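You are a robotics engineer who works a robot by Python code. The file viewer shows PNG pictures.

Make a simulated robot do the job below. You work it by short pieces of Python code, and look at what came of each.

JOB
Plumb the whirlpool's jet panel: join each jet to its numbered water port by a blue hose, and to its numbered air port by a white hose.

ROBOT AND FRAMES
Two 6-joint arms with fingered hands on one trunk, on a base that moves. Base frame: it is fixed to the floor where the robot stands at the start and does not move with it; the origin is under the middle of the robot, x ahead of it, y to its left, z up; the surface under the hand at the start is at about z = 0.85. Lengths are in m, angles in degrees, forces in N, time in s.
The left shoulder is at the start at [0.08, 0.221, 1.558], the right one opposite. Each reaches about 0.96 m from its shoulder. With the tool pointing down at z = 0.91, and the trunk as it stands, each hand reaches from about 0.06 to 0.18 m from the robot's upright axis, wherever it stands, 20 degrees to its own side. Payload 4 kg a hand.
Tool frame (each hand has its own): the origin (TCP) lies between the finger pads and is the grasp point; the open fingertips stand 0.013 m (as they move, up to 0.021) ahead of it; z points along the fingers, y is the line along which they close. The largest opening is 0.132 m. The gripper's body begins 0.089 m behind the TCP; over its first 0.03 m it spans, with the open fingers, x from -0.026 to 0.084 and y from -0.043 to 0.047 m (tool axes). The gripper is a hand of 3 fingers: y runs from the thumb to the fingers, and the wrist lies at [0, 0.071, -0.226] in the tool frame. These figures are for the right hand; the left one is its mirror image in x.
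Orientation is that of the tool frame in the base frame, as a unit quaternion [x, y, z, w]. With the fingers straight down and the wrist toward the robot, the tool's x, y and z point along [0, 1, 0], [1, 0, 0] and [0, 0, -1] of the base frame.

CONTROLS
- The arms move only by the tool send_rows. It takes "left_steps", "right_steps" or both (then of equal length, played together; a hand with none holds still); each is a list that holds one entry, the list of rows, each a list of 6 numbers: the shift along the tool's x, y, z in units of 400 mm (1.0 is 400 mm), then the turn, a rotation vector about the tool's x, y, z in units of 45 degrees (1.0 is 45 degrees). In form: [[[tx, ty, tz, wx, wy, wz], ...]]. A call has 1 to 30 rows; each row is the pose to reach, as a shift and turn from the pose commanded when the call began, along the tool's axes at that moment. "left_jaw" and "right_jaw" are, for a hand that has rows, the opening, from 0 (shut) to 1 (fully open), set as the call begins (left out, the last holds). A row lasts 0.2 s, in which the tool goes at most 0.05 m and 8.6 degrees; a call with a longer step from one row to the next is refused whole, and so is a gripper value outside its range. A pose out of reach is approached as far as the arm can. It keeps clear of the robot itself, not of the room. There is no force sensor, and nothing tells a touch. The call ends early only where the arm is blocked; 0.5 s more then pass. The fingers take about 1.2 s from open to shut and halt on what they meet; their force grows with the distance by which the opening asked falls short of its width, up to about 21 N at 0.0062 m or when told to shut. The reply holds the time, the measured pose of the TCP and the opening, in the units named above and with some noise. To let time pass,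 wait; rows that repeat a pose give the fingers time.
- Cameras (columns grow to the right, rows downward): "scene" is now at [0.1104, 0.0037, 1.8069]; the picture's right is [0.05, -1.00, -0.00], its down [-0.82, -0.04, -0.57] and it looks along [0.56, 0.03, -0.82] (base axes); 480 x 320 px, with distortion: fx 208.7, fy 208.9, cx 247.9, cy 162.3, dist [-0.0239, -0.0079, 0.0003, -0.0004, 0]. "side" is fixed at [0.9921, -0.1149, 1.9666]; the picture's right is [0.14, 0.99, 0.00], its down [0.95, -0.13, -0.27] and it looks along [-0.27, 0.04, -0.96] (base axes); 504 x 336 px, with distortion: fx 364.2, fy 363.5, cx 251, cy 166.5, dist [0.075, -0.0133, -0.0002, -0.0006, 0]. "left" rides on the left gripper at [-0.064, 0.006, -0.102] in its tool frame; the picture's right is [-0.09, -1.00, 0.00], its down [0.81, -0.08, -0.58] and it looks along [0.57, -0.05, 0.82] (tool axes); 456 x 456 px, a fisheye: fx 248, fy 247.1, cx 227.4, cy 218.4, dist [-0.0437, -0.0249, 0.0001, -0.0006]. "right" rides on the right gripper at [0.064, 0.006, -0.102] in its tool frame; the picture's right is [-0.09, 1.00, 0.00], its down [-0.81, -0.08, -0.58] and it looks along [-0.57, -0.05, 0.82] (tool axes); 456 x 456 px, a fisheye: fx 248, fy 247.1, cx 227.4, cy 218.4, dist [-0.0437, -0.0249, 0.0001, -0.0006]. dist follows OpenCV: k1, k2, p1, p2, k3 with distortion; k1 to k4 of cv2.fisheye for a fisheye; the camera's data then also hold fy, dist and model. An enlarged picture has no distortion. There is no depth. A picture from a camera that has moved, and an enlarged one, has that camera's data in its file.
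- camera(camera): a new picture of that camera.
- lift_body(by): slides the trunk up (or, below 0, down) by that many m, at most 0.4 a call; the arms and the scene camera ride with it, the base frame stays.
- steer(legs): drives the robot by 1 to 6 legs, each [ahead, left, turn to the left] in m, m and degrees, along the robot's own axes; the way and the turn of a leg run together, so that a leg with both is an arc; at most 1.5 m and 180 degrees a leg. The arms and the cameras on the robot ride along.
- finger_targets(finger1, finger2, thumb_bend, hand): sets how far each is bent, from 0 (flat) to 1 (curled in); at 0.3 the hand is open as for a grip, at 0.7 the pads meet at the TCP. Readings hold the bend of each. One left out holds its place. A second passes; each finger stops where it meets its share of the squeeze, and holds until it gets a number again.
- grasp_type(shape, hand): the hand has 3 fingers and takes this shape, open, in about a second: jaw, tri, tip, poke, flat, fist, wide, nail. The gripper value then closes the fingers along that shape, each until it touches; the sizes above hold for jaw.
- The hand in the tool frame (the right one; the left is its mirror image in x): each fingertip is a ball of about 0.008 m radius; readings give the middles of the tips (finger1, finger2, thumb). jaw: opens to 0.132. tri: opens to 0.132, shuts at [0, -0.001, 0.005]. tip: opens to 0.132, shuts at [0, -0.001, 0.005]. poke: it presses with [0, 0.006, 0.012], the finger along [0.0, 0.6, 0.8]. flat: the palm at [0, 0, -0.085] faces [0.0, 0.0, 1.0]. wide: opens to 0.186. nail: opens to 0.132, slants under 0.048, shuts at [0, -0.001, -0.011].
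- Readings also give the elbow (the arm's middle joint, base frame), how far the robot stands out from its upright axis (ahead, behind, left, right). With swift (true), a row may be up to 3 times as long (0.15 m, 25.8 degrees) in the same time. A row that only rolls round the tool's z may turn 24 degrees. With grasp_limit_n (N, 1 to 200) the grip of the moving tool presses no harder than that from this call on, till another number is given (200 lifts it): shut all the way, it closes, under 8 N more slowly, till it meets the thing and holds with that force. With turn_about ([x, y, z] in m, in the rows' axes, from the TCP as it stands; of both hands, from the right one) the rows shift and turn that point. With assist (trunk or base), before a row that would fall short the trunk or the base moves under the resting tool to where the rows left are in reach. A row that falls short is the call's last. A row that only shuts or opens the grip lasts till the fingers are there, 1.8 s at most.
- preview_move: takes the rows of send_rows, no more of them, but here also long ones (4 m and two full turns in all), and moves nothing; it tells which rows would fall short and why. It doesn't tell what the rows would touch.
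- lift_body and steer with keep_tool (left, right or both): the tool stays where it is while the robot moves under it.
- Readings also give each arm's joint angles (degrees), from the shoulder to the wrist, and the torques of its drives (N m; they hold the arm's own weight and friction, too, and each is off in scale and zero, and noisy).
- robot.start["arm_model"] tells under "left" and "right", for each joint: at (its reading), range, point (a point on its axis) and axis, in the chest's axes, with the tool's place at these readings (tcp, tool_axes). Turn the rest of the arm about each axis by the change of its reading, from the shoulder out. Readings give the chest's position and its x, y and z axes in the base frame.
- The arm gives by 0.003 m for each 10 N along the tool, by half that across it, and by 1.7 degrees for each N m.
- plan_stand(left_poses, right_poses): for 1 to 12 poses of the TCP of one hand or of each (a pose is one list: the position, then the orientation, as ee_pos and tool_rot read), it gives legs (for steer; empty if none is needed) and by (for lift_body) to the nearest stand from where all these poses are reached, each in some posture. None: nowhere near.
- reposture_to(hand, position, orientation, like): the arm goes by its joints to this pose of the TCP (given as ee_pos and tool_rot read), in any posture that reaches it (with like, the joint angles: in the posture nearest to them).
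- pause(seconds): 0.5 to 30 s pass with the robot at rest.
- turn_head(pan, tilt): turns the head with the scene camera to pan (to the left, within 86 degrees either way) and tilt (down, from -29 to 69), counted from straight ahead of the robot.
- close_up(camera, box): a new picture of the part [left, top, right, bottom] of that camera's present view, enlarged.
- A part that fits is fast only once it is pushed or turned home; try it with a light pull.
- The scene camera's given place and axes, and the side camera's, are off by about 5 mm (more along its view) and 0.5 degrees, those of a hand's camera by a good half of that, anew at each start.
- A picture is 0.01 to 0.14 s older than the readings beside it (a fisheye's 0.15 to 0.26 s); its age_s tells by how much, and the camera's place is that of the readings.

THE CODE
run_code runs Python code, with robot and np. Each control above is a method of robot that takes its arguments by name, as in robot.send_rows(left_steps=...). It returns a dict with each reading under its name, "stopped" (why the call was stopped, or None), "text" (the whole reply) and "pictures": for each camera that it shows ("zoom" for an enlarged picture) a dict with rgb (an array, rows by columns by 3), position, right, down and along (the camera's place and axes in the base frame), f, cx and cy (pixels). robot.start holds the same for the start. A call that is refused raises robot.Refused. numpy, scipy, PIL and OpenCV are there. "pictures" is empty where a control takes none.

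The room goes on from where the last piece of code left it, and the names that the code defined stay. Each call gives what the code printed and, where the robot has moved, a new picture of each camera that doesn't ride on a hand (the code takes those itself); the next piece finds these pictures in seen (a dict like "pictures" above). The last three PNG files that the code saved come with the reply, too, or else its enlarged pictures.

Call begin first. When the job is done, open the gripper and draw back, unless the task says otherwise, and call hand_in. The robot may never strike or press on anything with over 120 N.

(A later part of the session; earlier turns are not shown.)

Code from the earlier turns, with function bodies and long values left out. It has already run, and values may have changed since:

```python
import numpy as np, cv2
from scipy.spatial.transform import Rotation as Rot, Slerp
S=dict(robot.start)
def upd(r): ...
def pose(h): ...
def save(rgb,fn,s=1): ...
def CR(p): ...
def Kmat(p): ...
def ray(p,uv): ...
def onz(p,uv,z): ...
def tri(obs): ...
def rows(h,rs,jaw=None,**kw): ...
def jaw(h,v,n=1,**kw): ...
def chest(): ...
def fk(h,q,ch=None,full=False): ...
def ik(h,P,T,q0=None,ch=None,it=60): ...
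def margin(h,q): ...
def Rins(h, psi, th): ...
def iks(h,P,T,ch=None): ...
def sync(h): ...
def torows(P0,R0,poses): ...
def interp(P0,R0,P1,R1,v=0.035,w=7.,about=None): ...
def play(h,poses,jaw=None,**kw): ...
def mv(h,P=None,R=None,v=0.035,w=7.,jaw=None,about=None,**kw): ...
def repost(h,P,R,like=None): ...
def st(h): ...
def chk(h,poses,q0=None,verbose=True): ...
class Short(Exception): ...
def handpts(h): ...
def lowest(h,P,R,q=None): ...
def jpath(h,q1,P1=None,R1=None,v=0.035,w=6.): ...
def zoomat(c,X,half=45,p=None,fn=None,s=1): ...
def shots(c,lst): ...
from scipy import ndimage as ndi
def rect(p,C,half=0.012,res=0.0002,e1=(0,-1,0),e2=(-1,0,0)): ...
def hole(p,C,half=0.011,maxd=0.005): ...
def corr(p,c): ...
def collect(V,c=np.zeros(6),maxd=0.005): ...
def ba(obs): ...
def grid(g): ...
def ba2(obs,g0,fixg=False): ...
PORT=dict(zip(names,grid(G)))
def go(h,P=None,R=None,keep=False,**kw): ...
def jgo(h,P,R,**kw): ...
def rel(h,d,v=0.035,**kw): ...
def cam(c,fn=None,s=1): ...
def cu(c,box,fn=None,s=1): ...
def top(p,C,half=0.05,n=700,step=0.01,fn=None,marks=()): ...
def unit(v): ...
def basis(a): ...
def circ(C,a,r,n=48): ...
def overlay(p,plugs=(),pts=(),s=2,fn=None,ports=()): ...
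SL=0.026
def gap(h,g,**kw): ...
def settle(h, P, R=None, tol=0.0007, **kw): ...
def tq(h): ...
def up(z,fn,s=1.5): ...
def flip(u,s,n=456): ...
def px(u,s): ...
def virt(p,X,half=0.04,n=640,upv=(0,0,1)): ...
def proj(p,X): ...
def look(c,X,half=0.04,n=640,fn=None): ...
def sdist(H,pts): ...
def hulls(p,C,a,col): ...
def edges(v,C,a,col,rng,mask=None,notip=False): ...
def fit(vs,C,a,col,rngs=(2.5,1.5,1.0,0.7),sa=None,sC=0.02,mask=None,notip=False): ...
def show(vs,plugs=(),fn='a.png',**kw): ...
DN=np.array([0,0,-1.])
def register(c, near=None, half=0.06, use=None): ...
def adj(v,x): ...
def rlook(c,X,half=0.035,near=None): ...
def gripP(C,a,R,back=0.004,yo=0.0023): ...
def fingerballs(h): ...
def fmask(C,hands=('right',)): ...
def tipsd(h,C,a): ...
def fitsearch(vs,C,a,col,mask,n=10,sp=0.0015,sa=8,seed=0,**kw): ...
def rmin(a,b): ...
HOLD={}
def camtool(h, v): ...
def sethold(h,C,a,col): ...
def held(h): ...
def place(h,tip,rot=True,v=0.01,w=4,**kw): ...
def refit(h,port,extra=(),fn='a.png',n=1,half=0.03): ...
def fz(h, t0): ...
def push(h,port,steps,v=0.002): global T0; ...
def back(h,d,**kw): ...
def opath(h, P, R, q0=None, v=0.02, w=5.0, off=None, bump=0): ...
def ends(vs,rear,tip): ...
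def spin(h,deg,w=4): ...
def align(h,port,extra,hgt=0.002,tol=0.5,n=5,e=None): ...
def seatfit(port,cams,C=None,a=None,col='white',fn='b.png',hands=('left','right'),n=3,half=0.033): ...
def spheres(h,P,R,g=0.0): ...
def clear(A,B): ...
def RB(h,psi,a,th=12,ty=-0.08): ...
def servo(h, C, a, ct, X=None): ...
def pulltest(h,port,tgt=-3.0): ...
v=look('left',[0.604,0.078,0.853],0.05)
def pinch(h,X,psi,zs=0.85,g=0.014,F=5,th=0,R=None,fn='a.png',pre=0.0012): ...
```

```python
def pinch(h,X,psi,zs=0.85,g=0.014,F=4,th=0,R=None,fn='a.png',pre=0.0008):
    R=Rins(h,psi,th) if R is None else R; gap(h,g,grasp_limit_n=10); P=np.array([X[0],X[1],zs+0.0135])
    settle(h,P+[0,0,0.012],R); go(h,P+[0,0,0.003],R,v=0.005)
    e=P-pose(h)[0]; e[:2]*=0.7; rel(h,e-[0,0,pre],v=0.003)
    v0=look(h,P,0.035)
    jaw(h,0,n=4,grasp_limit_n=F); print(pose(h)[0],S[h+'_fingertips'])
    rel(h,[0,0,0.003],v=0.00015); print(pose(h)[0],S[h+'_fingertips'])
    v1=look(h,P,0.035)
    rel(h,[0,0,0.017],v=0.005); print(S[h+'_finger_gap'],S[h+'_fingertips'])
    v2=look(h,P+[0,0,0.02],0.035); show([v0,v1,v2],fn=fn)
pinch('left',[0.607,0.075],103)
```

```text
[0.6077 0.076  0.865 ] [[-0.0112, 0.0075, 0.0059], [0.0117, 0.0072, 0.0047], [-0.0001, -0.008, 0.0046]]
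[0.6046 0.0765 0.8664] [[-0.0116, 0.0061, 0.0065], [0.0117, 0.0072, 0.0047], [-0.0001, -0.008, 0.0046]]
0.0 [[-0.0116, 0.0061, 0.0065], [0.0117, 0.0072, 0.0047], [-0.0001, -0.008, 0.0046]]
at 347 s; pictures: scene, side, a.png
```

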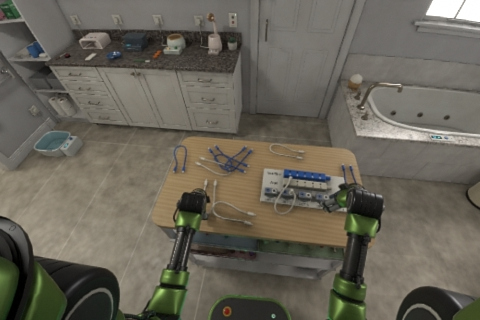

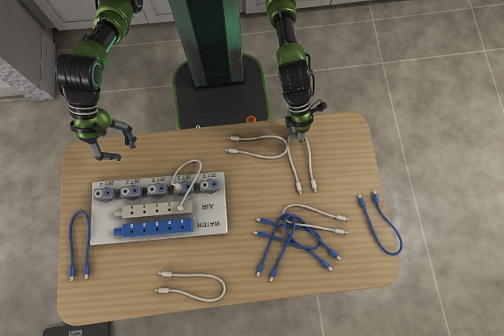

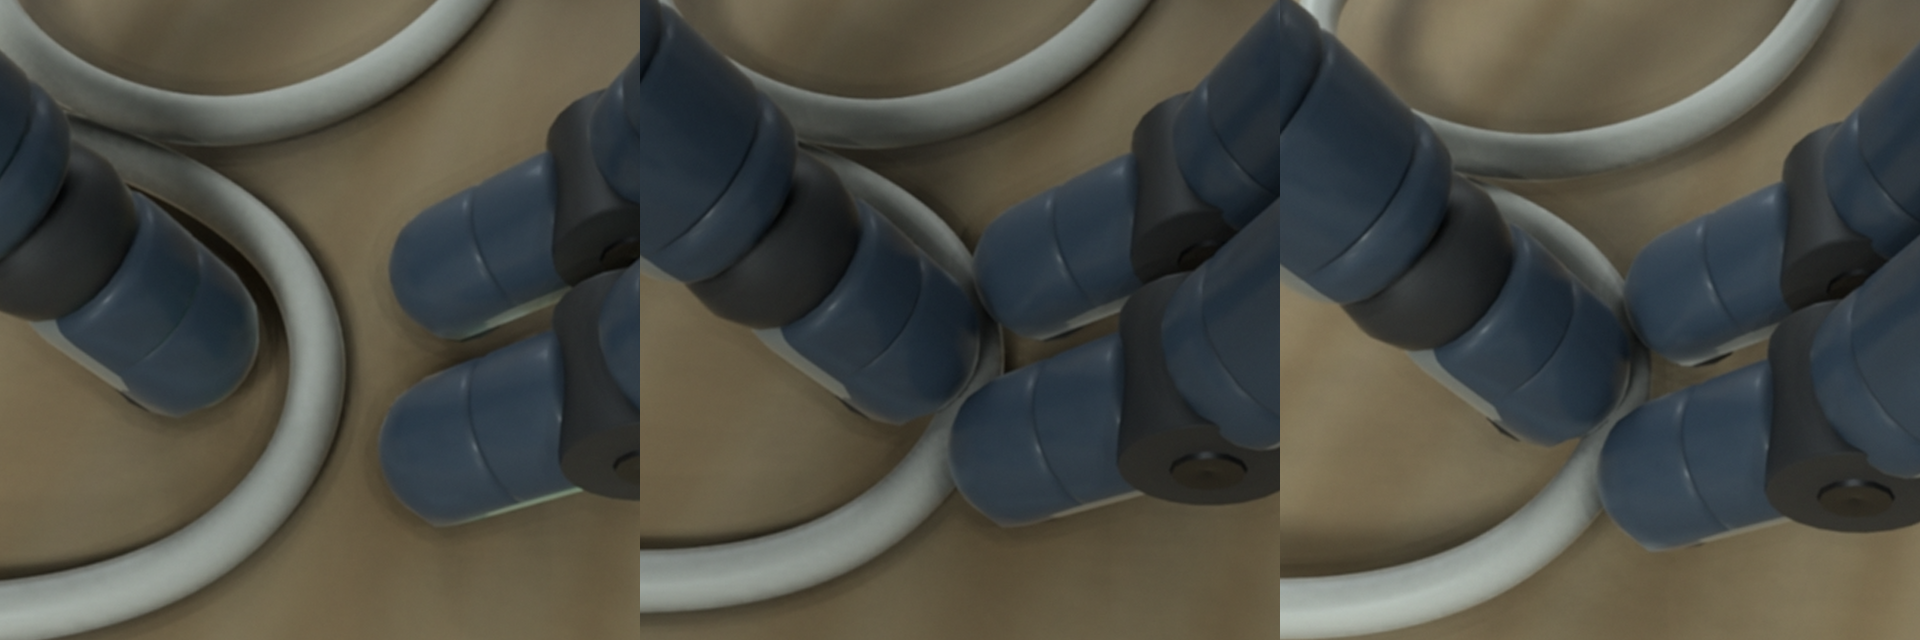

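```python
go('right',[0.68,-0.22,1.0],Rins('right',245,35))
go('left',[0.64,0.07,0.96],Rins('left',108,0),v=0.01); pa=cam('right')
go('left',[0.70,0.04,1.05],Rins('left',108,5),v=0.012); pb=cam('right')
go('left',[0.72,0.0,1.13],Rins('left',108,10),v=0.012); upd(robot.pause(seconds=1.5)); pc=cam('right'); st('left'); print(S['left_fingertips'])
save(np.hstack([p['rgb'][::-1,::-1] for p in (pa,pb,pc)]),'a.png',1.4)
```

```text
left P [0.7195 0.0002 1.1317] err [-0.5  0.2  1.7] rot [0.  0.  0.2] q [-7.3, 19.9, 0.0, 117.1, -9.1, -96.6, -155.4] gap 0.0
[[-0.0117, 0.0045, 0.0042], [0.0122, 0.0051, 0.0043], [-0.0005, -0.0052, 0.0034]]
at 358 s; pictures: scene, side, a.png
```

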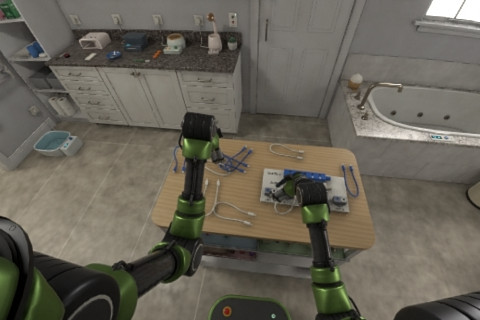

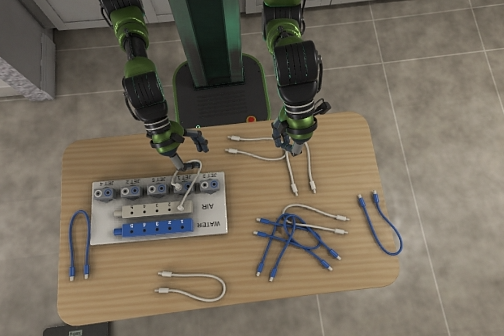

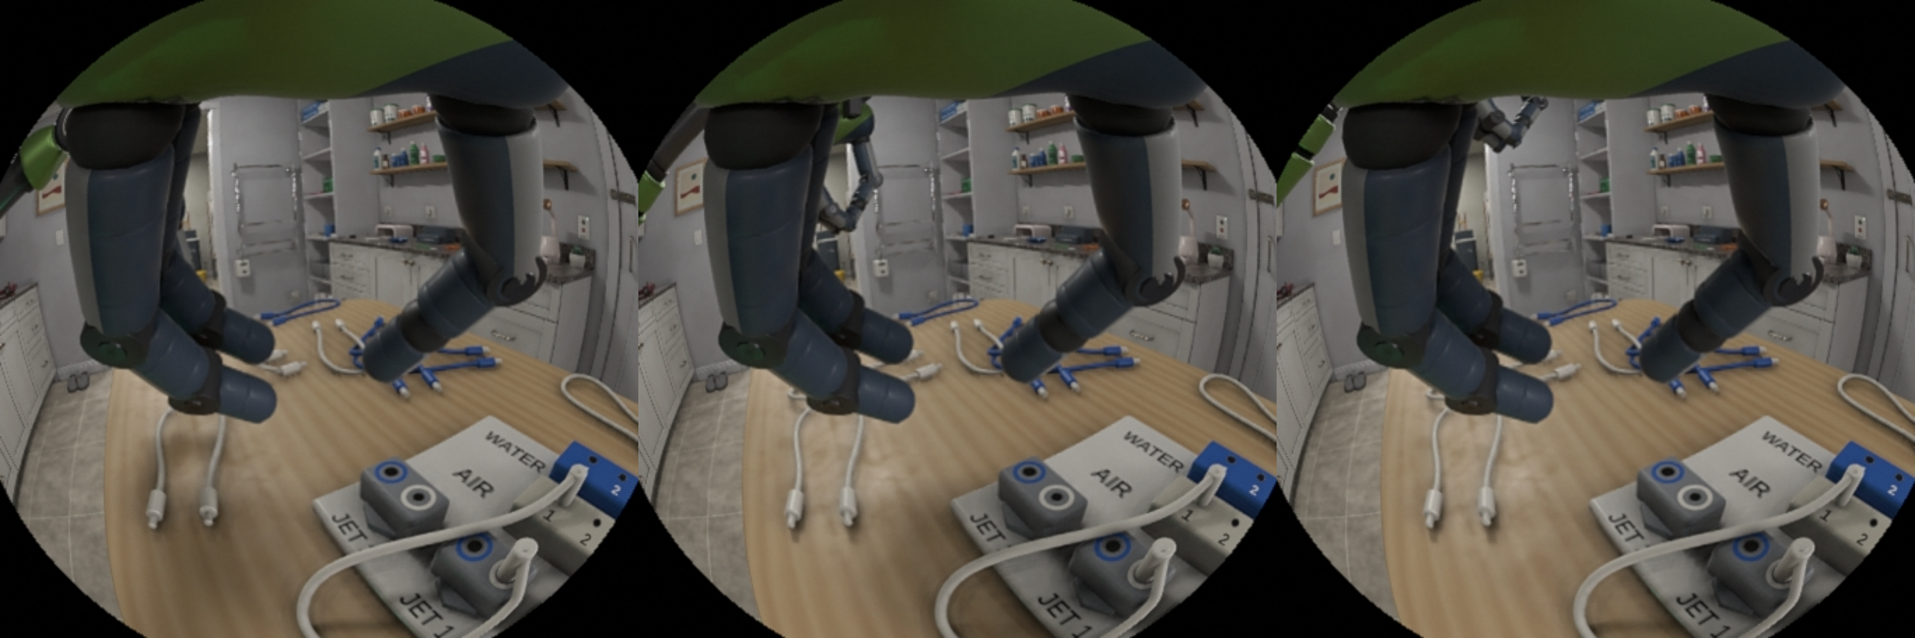

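```python
go('left',[0.66,0.08,0.96],Rins('left',110,0)); gap('left',0.08,grasp_limit_n=10)
p=cam('left'); top(p,[0.68,0.04,0.853],0.13,900,0.02,fn='b.png')
upd(robot.grasp_type(shape='nail',hand='left')); gap('left',0.016); print(S['left_fingertips'])
v1=look('right',pose('left')[0],0.04); gap('left',0.0,grasp_limit_n=4); jaw('left',0,n=6); print(S['left_fingertips']); v2=look('left',pose('left')[0],0.04); v3=look('right',pose('left')[0],0.04); show([v2,v3])
```

```text
[[-0.0118, 0.0155, -0.0114], [0.0114, 0.0158, -0.011], [0.0003, -0.0176, -0.0123]]
[[-0.0121, 0.0046, -0.0106], [0.0124, 0.0046, -0.0117], [0.001, -0.0054, -0.0134]]
at 368 s; pictures: scene, side, b.png, a.png
```

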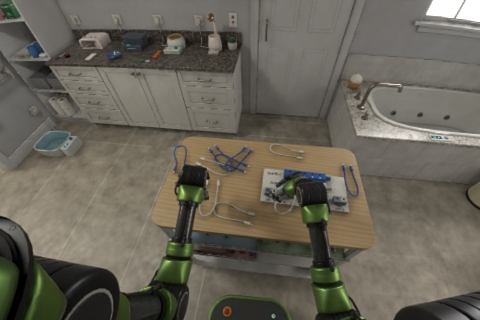

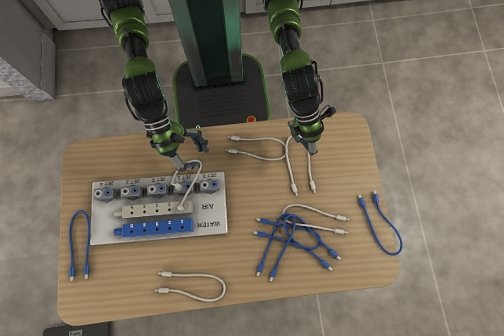

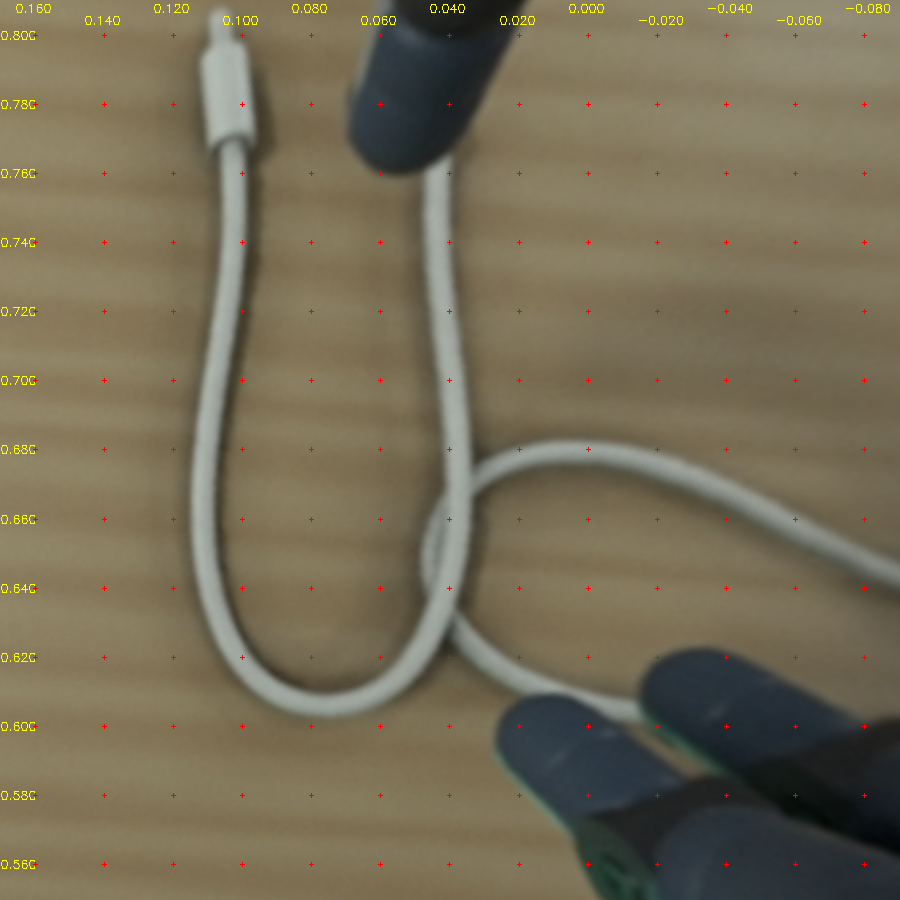

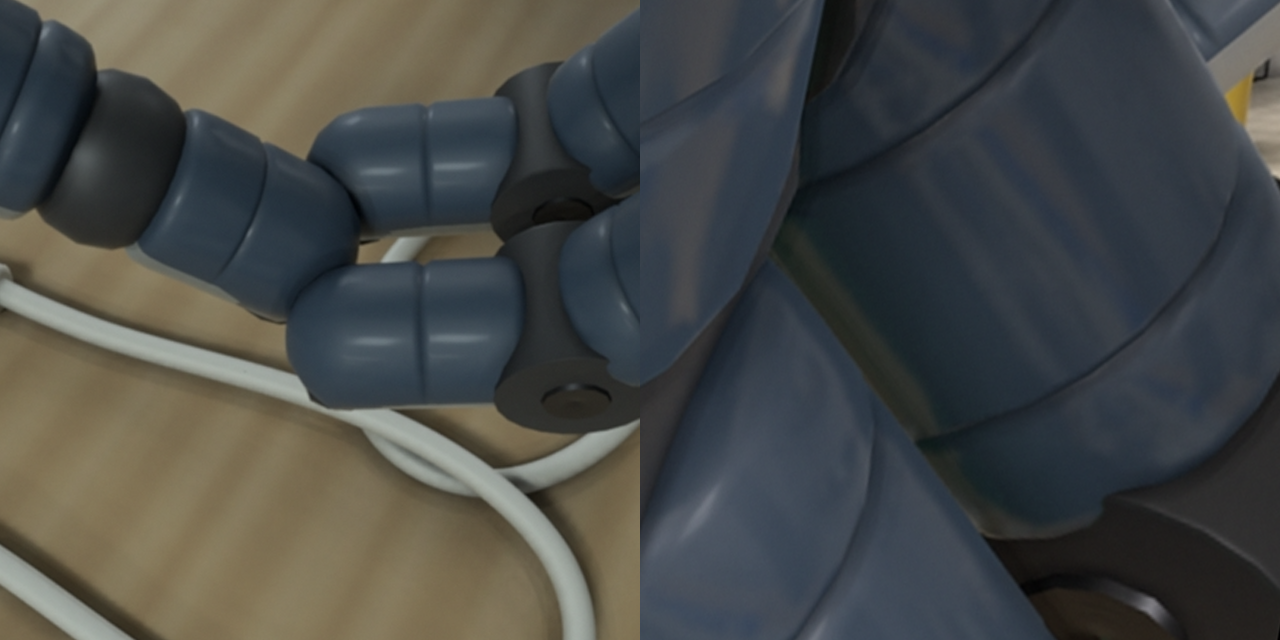

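```python
upd(robot.grasp_type(shape='jaw',hand='left')); gap('left',0.03,grasp_limit_n=10)
c0,C0=chest()
for dz in (0,0.09):
  for psi,X in [(270,[0.607,0.075]),(250,[0.608,0.084]),(225,[0.615,0.098])]:
    for z in (0.864,0.92):
        q,e=ik('left',np.r_[X,z],Rins('left',psi,0),[0,20,0,60,-20,-100,-40],(c0+[0,0,dz],C0)); print(dz,psi,z,q.round(),e.round(4))
print(S['trunk travel left (down, up)'])
```

```text
0 270 0.864 [   1.   13.    0.   82.   -1. -115.   -1.] 0.1319
0 270 0.92 [   1.   13.    0.   95.   -1. -115.   -1.] 0.2212
0 250 0.864 [  -2.   12.    0.   82.  -16. -115.  -25.] 0.1099
0 250 0.92 [  -2.   13.    0.   93.  -19. -115.  -29.] 0.1874
0 225 0.864 [  -3.   11.    0.   82.  -30. -115.  -52.] 0.0411
0 225 0.92 [  -3.   11.    0.   92.  -34. -115.  -58.] 0.0982
0.09 270 0.864 [   1.   16.    0.   59.   -1. -115.   -1.] 0.005
0.09 270 0.92 [   1.   13.    0.   74.   -1. -115.   -1.] 0.0831
0.09 250 0.864 [  -1.   16.    0.   60.  -13. -114.  -20.] 0.0
0.09 250 0.92 [  -1.   13.    0.   74.  -15. -115.  -23.] 0.0654
0.09 225 0.864 [  -3.   14.    0.   63.  -27. -107.  -43.] 0.0
0.09 225 0.92 [  -3.   11.    0.   76.  -29. -115.  -49.] 0.0063
[-0.721, 0.119]
at 371 s; pictures: scene, side
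```

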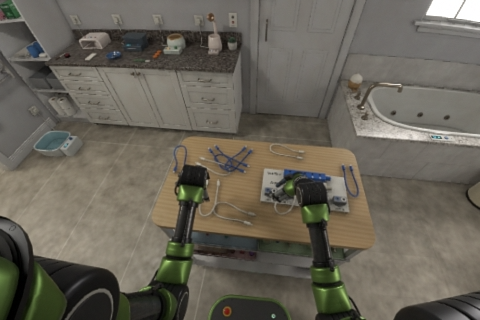

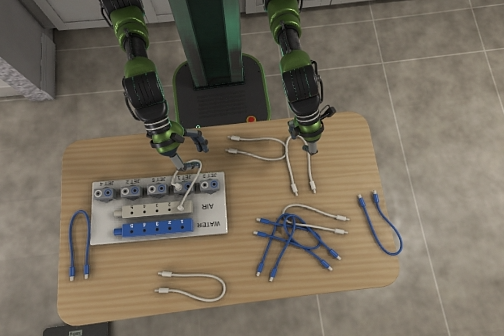

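```python
gap('left',0.06); go('left',[0.745,0.043,0.925],Rins('left',182,0)); st('left')
v=look('left',[0.75,0.05,0.855],0.07); top(v,[0.755,0.06,0.856],0.06,800,fn='a.png');
```

```text
left P [0.7464 0.0419 0.9257] err [ 1.4 -1.1  0.7] rot [ 0.1 -0.1 -0.2] q [-10.5, 25.0, 0.0, 72.7, -40.4, -103.5, -85.4] gap 0.0592
at 375 s; pictures: scene, side, a.png
```

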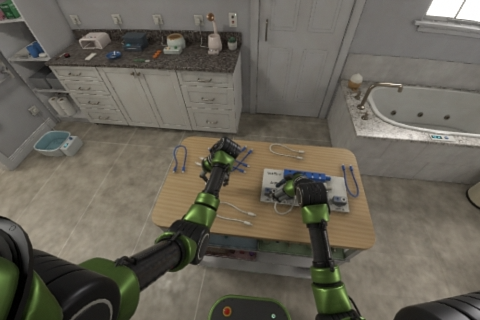

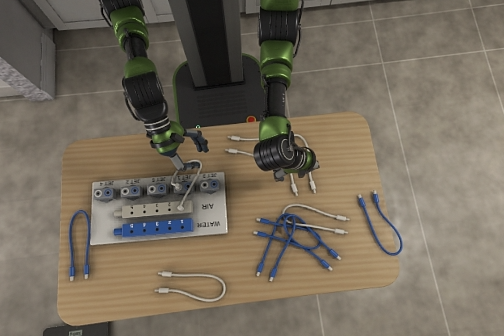

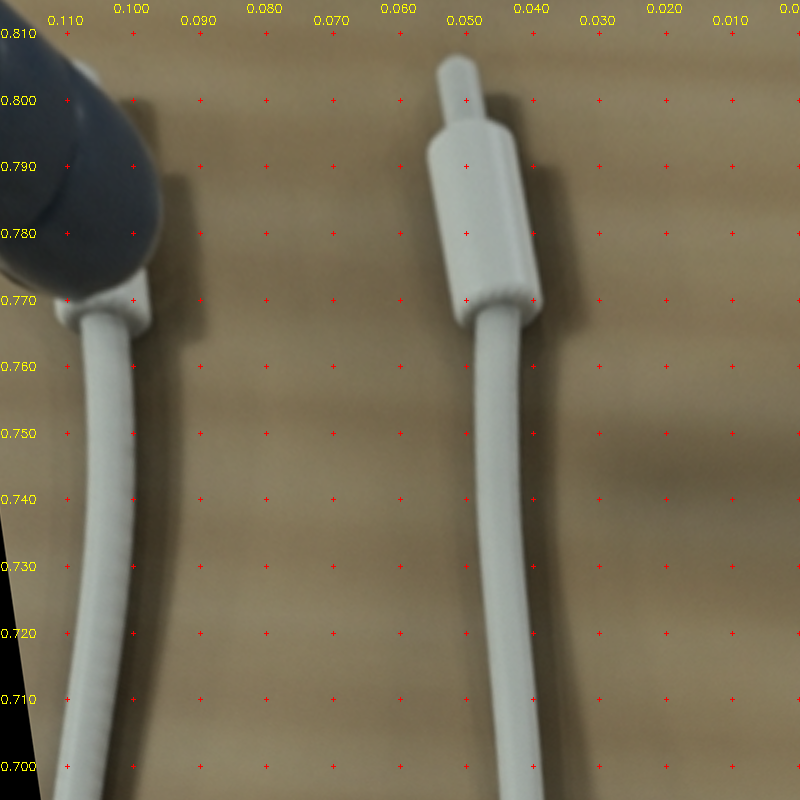

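```python
pinch('left',[0.721,0.0435],185,g=0.016,F=5)
gap('right',0.07)
go('left',[0.72,0.03,1.0],Rins('left',180,15),v=0.015); pa=cam('right'); print(S['left_fingertips'])
go('left',[0.72,0.0,1.17],Rins('left',150,25),v=0.02); upd(robot.pause(seconds=1)); pb=cam('right'); st('left'); print(S['left_fingertips'])
save(np.hstack([p['rgb'][::-1,::-1] for p in (pa,pb)]),'b.png',1.7)
```

```text
[0.721  0.0444 0.8662] [[-0.0114, 0.0083, 0.0058], [0.0124, 0.0057, 0.0058], [-0.0004, -0.0088, 0.006]]
[0.7224 0.0452 0.8669] [[-0.0123, 0.0085, 0.0063], [0.012, 0.0069, 0.007], [-0.0004, -0.0088, 0.006]]
0.0 [[-0.0123, 0.0085, 0.0063], [0.012, 0.0069, 0.007], [-0.0004, -0.0088, 0.006]]
[[-0.0114, 0.0092, 0.0071], [0.012, 0.0069, 0.007], [-0.0004, -0.0088, 0.006]]
left P [0.721  0.0038 1.1701] err [1.  3.8 0.1] rot [-0.3 -0.   0. ] q [-11.6, 18.4, 0.0, 124.4, -31.3, -104.1, -117.8] gap 0.0
[[-0.0114, 0.0092, 0.0071], [0.012, 0.0069, 0.007], [-0.0004, -0.0088, 0.006]]
at 395 s; pictures: scene, side, a.png, b.png
```

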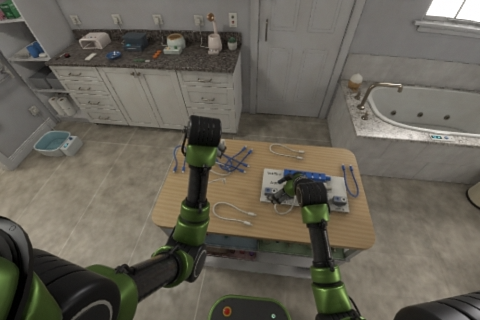

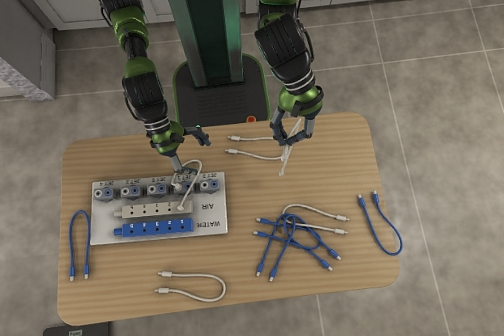

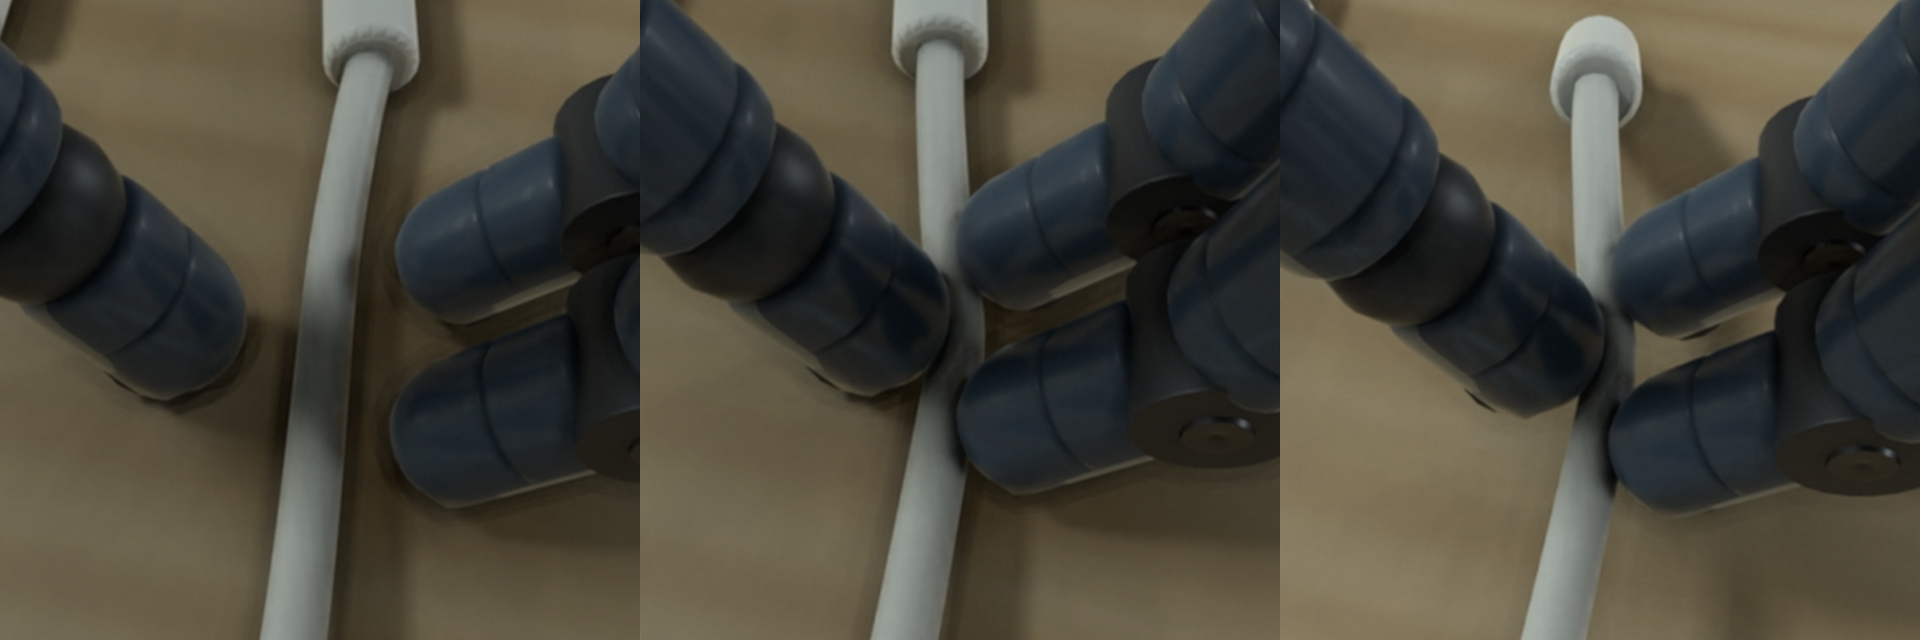

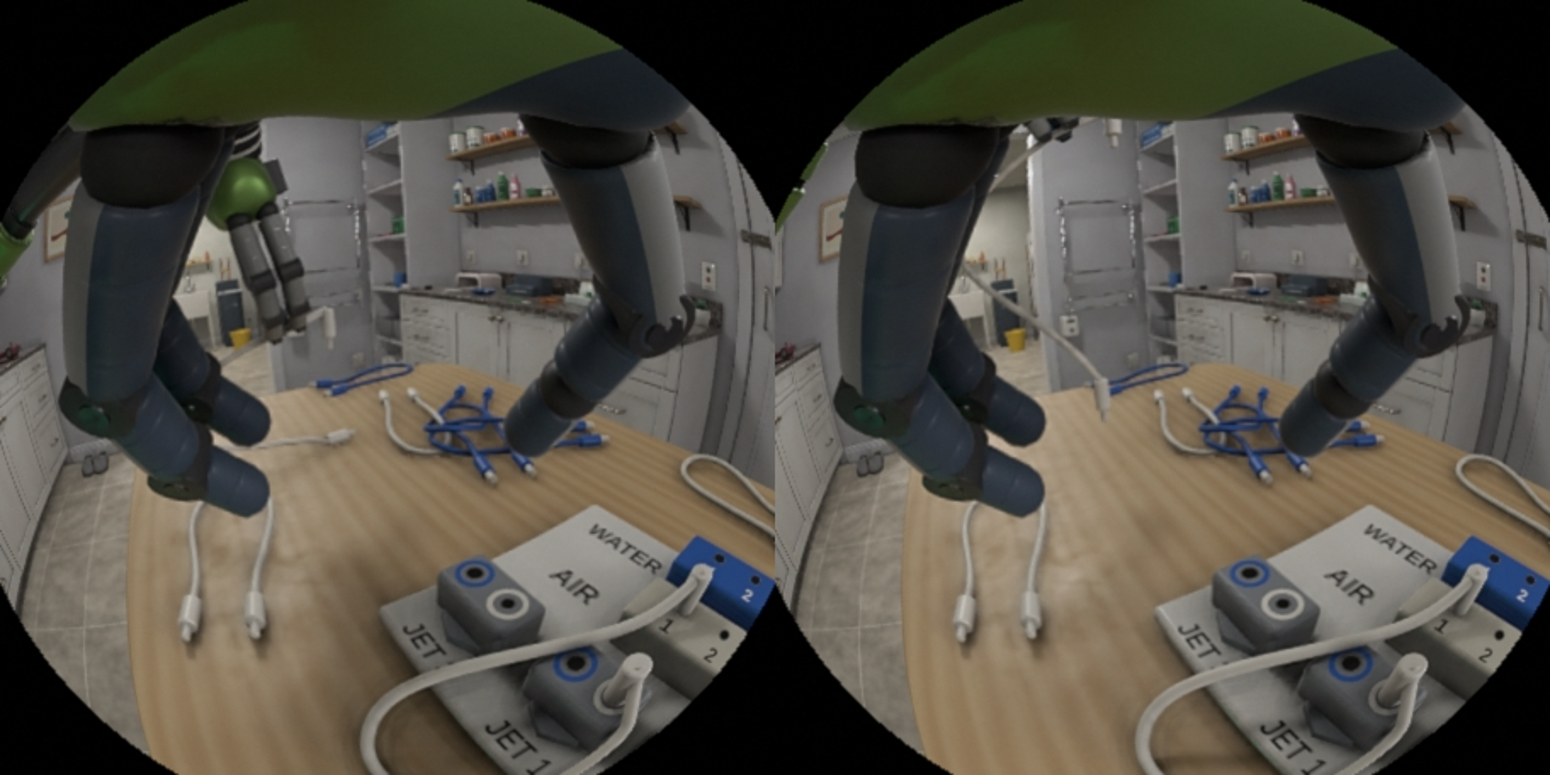

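```python
def outline(v,C,a,col,mask=None,notip=False):
    H=hulls(v,C,a,col); mm=v['f']/np.linalg.norm(C-v['position'])/1000; pts=[];ns=[]
    for i,h in enumerate(H):
        if i==1 and notip: continue
        hh=np.vstack([h,h[:1]]); s=np.r_[0,np.cumsum(np.linalg.norm(np.diff(hh,axis=0),axis=1))]
        t=np.arange(0,s[-1],0.8*mm); P=np.c_[np.interp(t,s,hh[:,0]),np.interp(t,s,hh[:,1])]
        T=np.roll(P,-1,0)-np.roll(P,1,0); N=np.c_[T[:,1],-T[:,0]]; N/=np.linalg.norm(N,axis=1)[:,None]
        k=(sdist([H[1-i]],P)>0.7*mm)&(np.linalg.norm(P-proj(v,C-a*SL/2),axis=1)>4.2*mm)
        if mask is not None: k&=mask(v,P)
        pts.append(P[k]);ns.append(N[k])
    return np.vstack(pts),np.vstack(ns),mm
def find(v,C,a,col,dr=0.04,nd=9,tilts=(0,)):
    o=v['position']; D=np.linalg.norm(C-o); mm=v['f']/D/1000
    L=ndi.gaussian_filter(cv2.cvtColor(v['rgb'],cv2.COLOR_RGB2LAB).astype(np.float32)*np.float32([1,2,2]),(0.2*mm,0.2*mm,0))
    gx=np.gradient(L,axis=1)*mm; gy=np.gradient(L,axis=0)*mm
    Gs=[]
    for k in range(12):
        t=k*np.pi/12; g=np.linalg.norm(gx*np.cos(t)+gy*np.sin(t),axis=2); g2=np.linalg.norm(-gx*np.sin(t)+gy*np.cos(t),axis=2)
        Gs.append(ndi.gaussian_filter(np.clip((g-1.5*g2)/18,0,1),0.25*mm))
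    n=len(L); best=(-1,); pad=n; Gp=[np.pad(g,pad) for g in Gs]
    for d in np.linspace(-dr,dr,nd):
      for tl in tilts:
        b=Rot.from_rotvec(v['along']*np.radians(tl)).apply(a)
        C1=o+v['along']*(D+d); P,N,_=outline(v,C1,b,col); off=np.round(P-proj(v,C1)).astype(int); kk=np.round(np.arctan2(N[:,1],N[:,0])/(np.pi/12)).astype(int)%12
        acc=np.zeros((n,n),np.float32)
        for (x,y),k in zip(off,kk): acc+=Gp[k][pad+y:pad+y+n,pad+x:pad+x+n]
        acc/=len(off); j=np.unravel_index(acc.argmax(),acc.shape)
        if acc[j]>best[0]:
            r_=ray(v,(j[1],j[0])); best=(acc[j],o+r_*(D+d)/(r_@v['along']),b)
    return best
def locate(h,C,col,half=0.05,dr=0.03,a=None,fn='a.png',reg=True,tilts=(0,)):
    a=DN if a is None else a
    v=look(h,C+a*0.006,half); sc,C1,a1=find(v,C,a,col,dr,tilts=tilts)
    v2=(rlook if reg else look)(h,C1+a1*0.006,0.03)
    C2,a2,q=fit([v2],C1,a1,col,sa=4,mask=fmask(C1,(h,))); print('found',round(float(sc),2),C2,a2.round(3),q)
    if fn: show([v,v2],[(C2,a2,col)],fn)
    return C2,a2
go('right',PORT['A2']+[-0.04,-0.075,0.075],Rins('right',243,28))
go('left',[0.74,-0.12,1.22],Rins('left',135,40),v=0.02,w=4)
go('left',[0.785,-0.295,1.22],Rins('left',128,45),v=0.02,w=4); upd(robot.pause(seconds=2)); st('left')
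p=cam('right'); save(p['rgb'][::-1,::-1].copy(),'b.png',1.5)
C,a=locate('right',PORT['A2']+[0,0,0.075],'white',0.06,0.04); print(C-pose('left')[0])
```

```text
left P [ 0.7869 -0.2945  1.2196] err [ 1.9  0.5 -0.4] rot [ 0.2 -0.2  0.3] q [-34.4, 31.3, 0.0, 103.2, -27.2, -82.5, -100.1] gap 0.0
found 0.58 [ 0.8317 -0.3162  0.9743] [-0.005  0.02  -1.   ] [(102, 0.01)]
[ 0.0448 -0.0217 -0.2453]
at 405 s; pictures: scene, side, b.png, a.png
```

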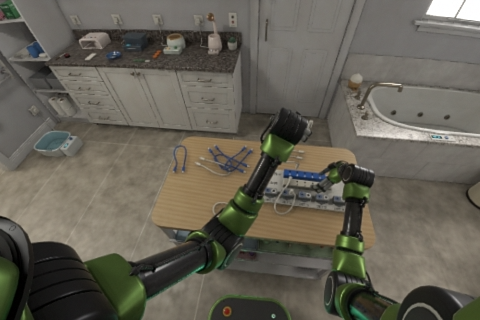

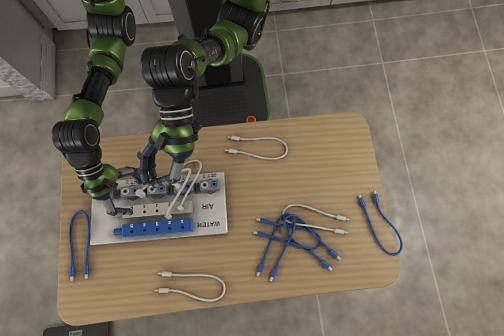

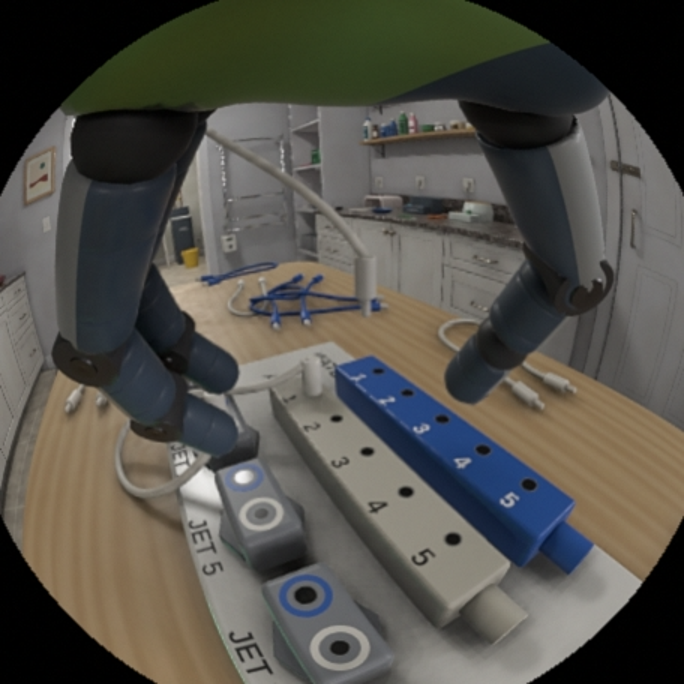

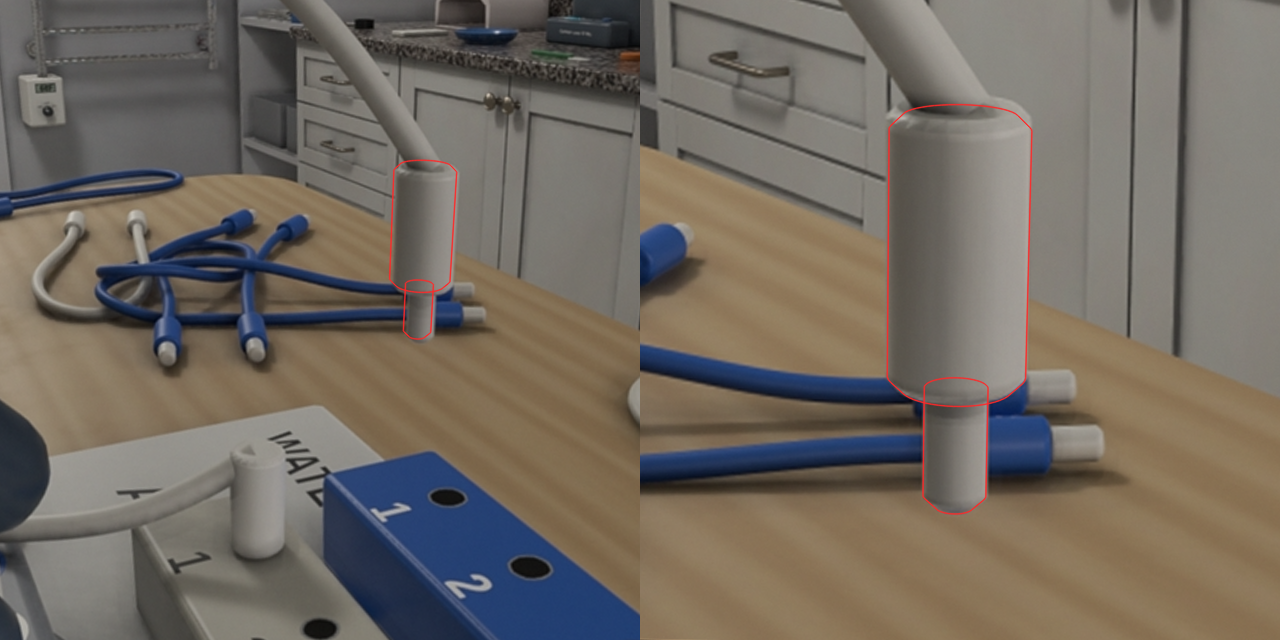

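```python
def grab(h,C,col,psi,th=18,F=8,a=None,fn='a.png',back=0.005):
    a=DN if a is None else a
    Rg=RB(h,psi,a,th,0.0); s=1 if h=='right' else -1
    Pg=gripP(C,a,Rg,back,0.003); ct=Rg.T@(C-Pg)
    gap(h,0.034,grasp_limit_n=10)
    go(h,Pg+Rg@np.array([s*0.028,0,-0.006]),Rg,v=0.02)
    C,a2=locate(h,C,col,0.035,0.012,a=a,fn=None,reg=False)
    go(h,C-Rg@ct,Rg,v=0.008); vs=[]
    for i in range(2):
        v=look(h,C+a*0.006,0.03); C,a2,q=fit([v],C,a,col,sa=4,mask=fmask(C,(h,)),rngs=(3,2,1,0.7)); P,R=pose(h); d=C-(P+R@ct)
        print('grip err',(R.T@d*1000).round(1),a2.round(2),q)
        if np.linalg.norm(d)<0.0018: break
        rel(h,d*0.85,v=0.005)
    im0=overlay(v,[(C,a2,col)],s=1)
    jaw(h,0,n=8,grasp_limit_n=F); upd(robot.pause(seconds=1)); print(S[h+'_fingertips'])
    v=look(h,C+a*0.006,0.03); P,R=pose(h); t=np.radians(min(th,13))
    C,a2,q=fitsearch([v],C,R@unit([s*np.sin(t),-0.06,np.cos(t)]),col,fmask(C,(h,)),n=5,sp=0.001,sa=5,sC=0.003)
    sync(h); sethold(h,C,a2,col); print('hold',(HOLD[h][0]*1000).round(1),HOLD[h][1].round(3),q,tipsd(h,C,a2))
    save(np.hstack([im0,overlay(v,[(C,a2,col)],s=1)]),fn)
def bring(C,T,dpsi=0,h='left'):
    # move the holding hand so that the hanging plug C comes to T, with a yaw about the plug
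    P,R=pose(h); Rz=Rot.from_euler('z',dpsi,degrees=True).as_matrix()
    go(h,np.array(T)+Rz@(P-C),Rz@R,v=0.012,w=3); upd(robot.pause(seconds=2))
T=PORT['A2']+[0,0,0.058]; bring(C,T,-20); st('left')
C,a=locate('right',T,'white',0.045,0.02,fn='b.png')
Rg=RB('right',245,DN,18,0); print(clear(spheres('left',*pose('left')),spheres('right',gripP(C,DN,Rg),Rg,0.03)))
grab('right',C,'white',245)
```

```text
left P [ 0.7632 -0.2961  1.1998] err [-0.1785  0.6373  1.372 ] rot [0.  0.2 0. ] q [-29.0, 27.6, 0.0, 105.3, -6.2, -75.5, -117.5] gap 0.0
found 0.71 [ 0.7949 -0.3349  0.9546] [-0.016 -0.031 -0.999] [(100, 0.02)]
0.017905561027682197
found 0.71 [ 0.7911 -0.3376  0.9546] [-0.01  -0.007 -1.   ] [(88, 0.09)]
grip err [-3.   0.9  0.4] [-0. -0. -1.] [(82, 0.02)]
grip err [-0.7 -0.3  0.5] [-0.   -0.01 -1.  ] [(81, 0.02)]
[[0.0119, 0.0053, 0.0047], [-0.0125, 0.0098, 0.0044], [-0.0001, -0.0118, 0.0026]]
hold [ 0.2  2.2 11.7] [ 0.897 -0.133  0.422] (20, [(36, 0.18)]) (array([12. ,  5.7, 16.6]), array([  7.1, -15.5,  -2.3]))
at 419 s; pictures: scene, side, b.png, a.png
```

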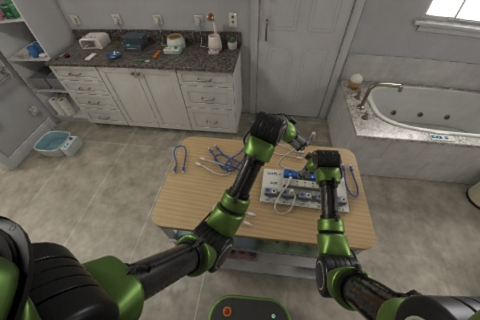

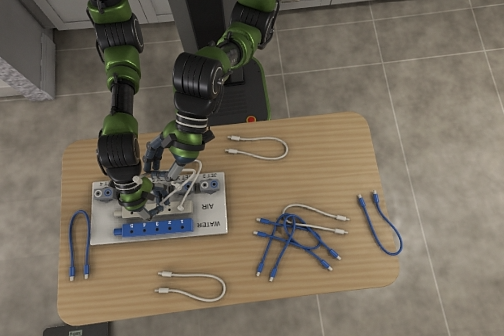

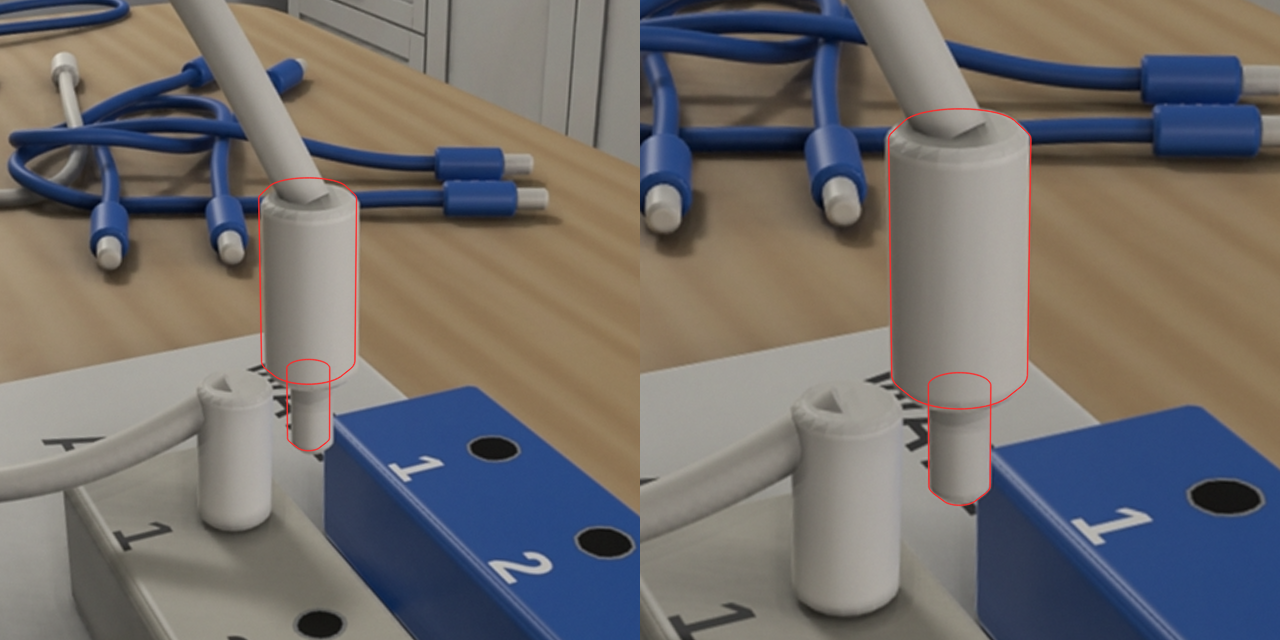

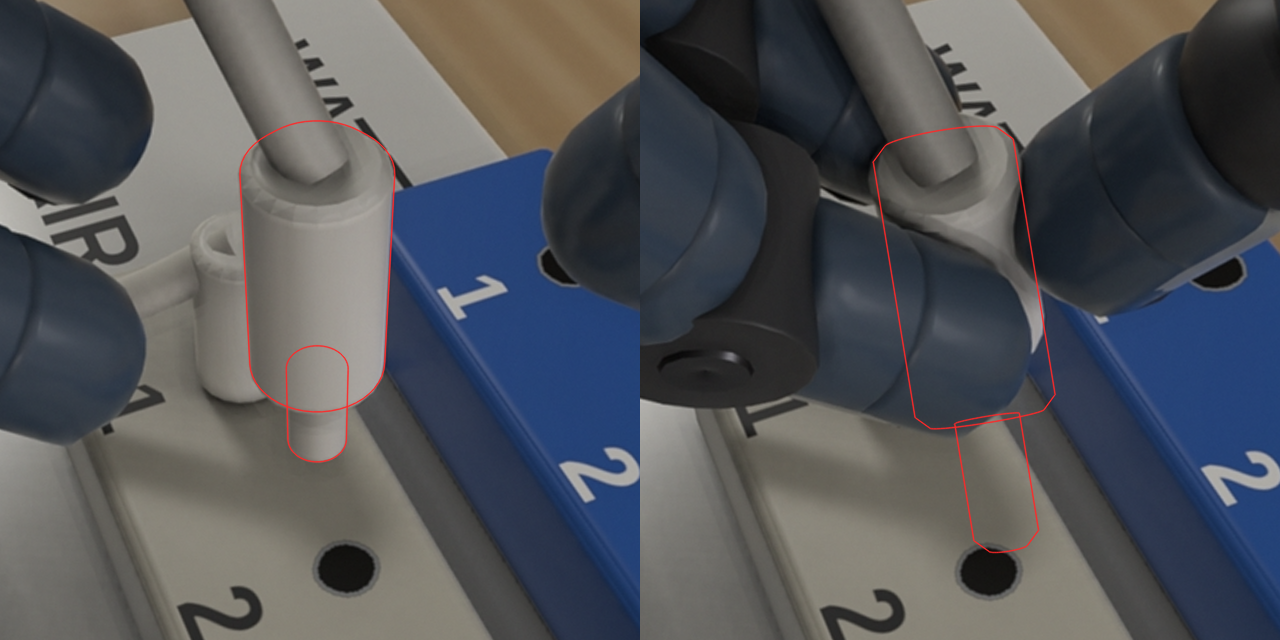

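```python
def grab(h,C,col,psi,th=28,F=7,a=None,fn='a.png',ct=(0.003,0.001,0.0095),pre=True):
    a=DN if a is None else a; s=1 if h=='right' else -1
    Rg=RB(h,psi,a,th,0.0); ct=np.array(ct)*[s,1,1]
    gap(h,0.034,grasp_limit_n=10)
    if pre:
        go(h,C-Rg@ct+Rg@np.array([s*0.026,0,-0.008]),Rg,v=0.02)
        C,a2=locate(h,C,col,0.035,0.012,a=a,fn=None,reg=False)
    go(h,C-Rg@ct,Rg,v=0.008); upd(robot.pause(seconds=0.5))
    for i in range(3):
        v=look(h,C+a*0.006,0.03); C,a2,q=fit([v],C,a,col,sa=4,mask=fmask(C,(h,)),rngs=(3,2,1,0.7)); P,R=pose(h); d=C-(P+R@ct)
        print('grip err',(R.T@d*1000).round(1),a2.round(2),q)
        if np.linalg.norm(d)<0.0018 or i==2: break
        rel(h,d*0.85,v=0.005)
    im0=overlay(v,[(C,a2,col)],s=1)
    jaw(h,0,n=8,grasp_limit_n=F); upd(robot.pause(seconds=1.5)); print(S[h+'_fingertips'])
    v=look(h,C+a*0.006,0.03); P,R=pose(h); t=np.radians(14)
    C,a2,q=fitsearch([v],P+R@np.array([s*0.002,0.003,0.009]),R@unit([s*np.sin(t),-0.1,np.cos(t)]),col,fmask(C,(h,)),n=5,sp=0.001,sa=4,sC=0.002,rngs=(2,1.2,0.7))
    sync(h); sethold(h,C,a2,col); print('hold',(HOLD[h][0]*1000).round(1),HOLD[h][1].round(3),q,tipsd(h,C,a2))
    save(np.hstack([im0,overlay(v,[(C,a2,col)],s=1)]),fn)
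_fit=fit
def fitsearch(vs,C,a,col,mask,n=10,sp=0.0015,sa=8,seed=0,**kw):
    rs=np.random.RandomState(seed); best=None
    for i in range(n):
        C1=C+(rs.randn(3)*sp if i else 0); a1=unit(a+(rs.randn(3)*np.radians(sa) if i else 0))
        c,b,q=fit(vs,C1,a1,col,mask=mask,sa=2*sa,**kw)
        sc=0
        for v in vs:
            E=edges(v,c,b,col,0.6,mask,kw.get('notip',False))
            if len(E[0]): sc+=(np.exp(-0.5*(sdist(hulls(v,c,b,col),E[0])/E[2]/0.2)**2)*E[1]).sum()
        if best is None or sc>best[0]: best=(sc,c,b,q)
    return best[1],best[2],(round(best[0]),best[3])
gap('right',0.034); upd(robot.pause(seconds=2))
grab('right',np.array([0.791,-0.3376,0.9546]),'white',243)
```

```text
found 0.76 [ 0.7914 -0.3362  0.9552] [-0.013 -0.027 -1.   ] [(95, 0.08)]
grip err [ 0.8  1.  -1.4] [ 0. -0. -1.] [(86, 0.08)]
grip err [ 1.7 -0.1  0.5] [ 0. -0. -1.] [(86, 0.06)]
[[0.0115, 0.0112, 0.006], [-0.0118, 0.0052, 0.005], [0.0001, -0.0106, 0.0041]]
hold [ 3.1  3.7 12. ] [ 0.205 -0.046  0.978] (29, [(36, 0.05)]) (array([11.9, 13.2, 14.8]), array([ -4.5, -10. ,  -7.7]))
at 430 s; pictures: scene, side, a.png
```

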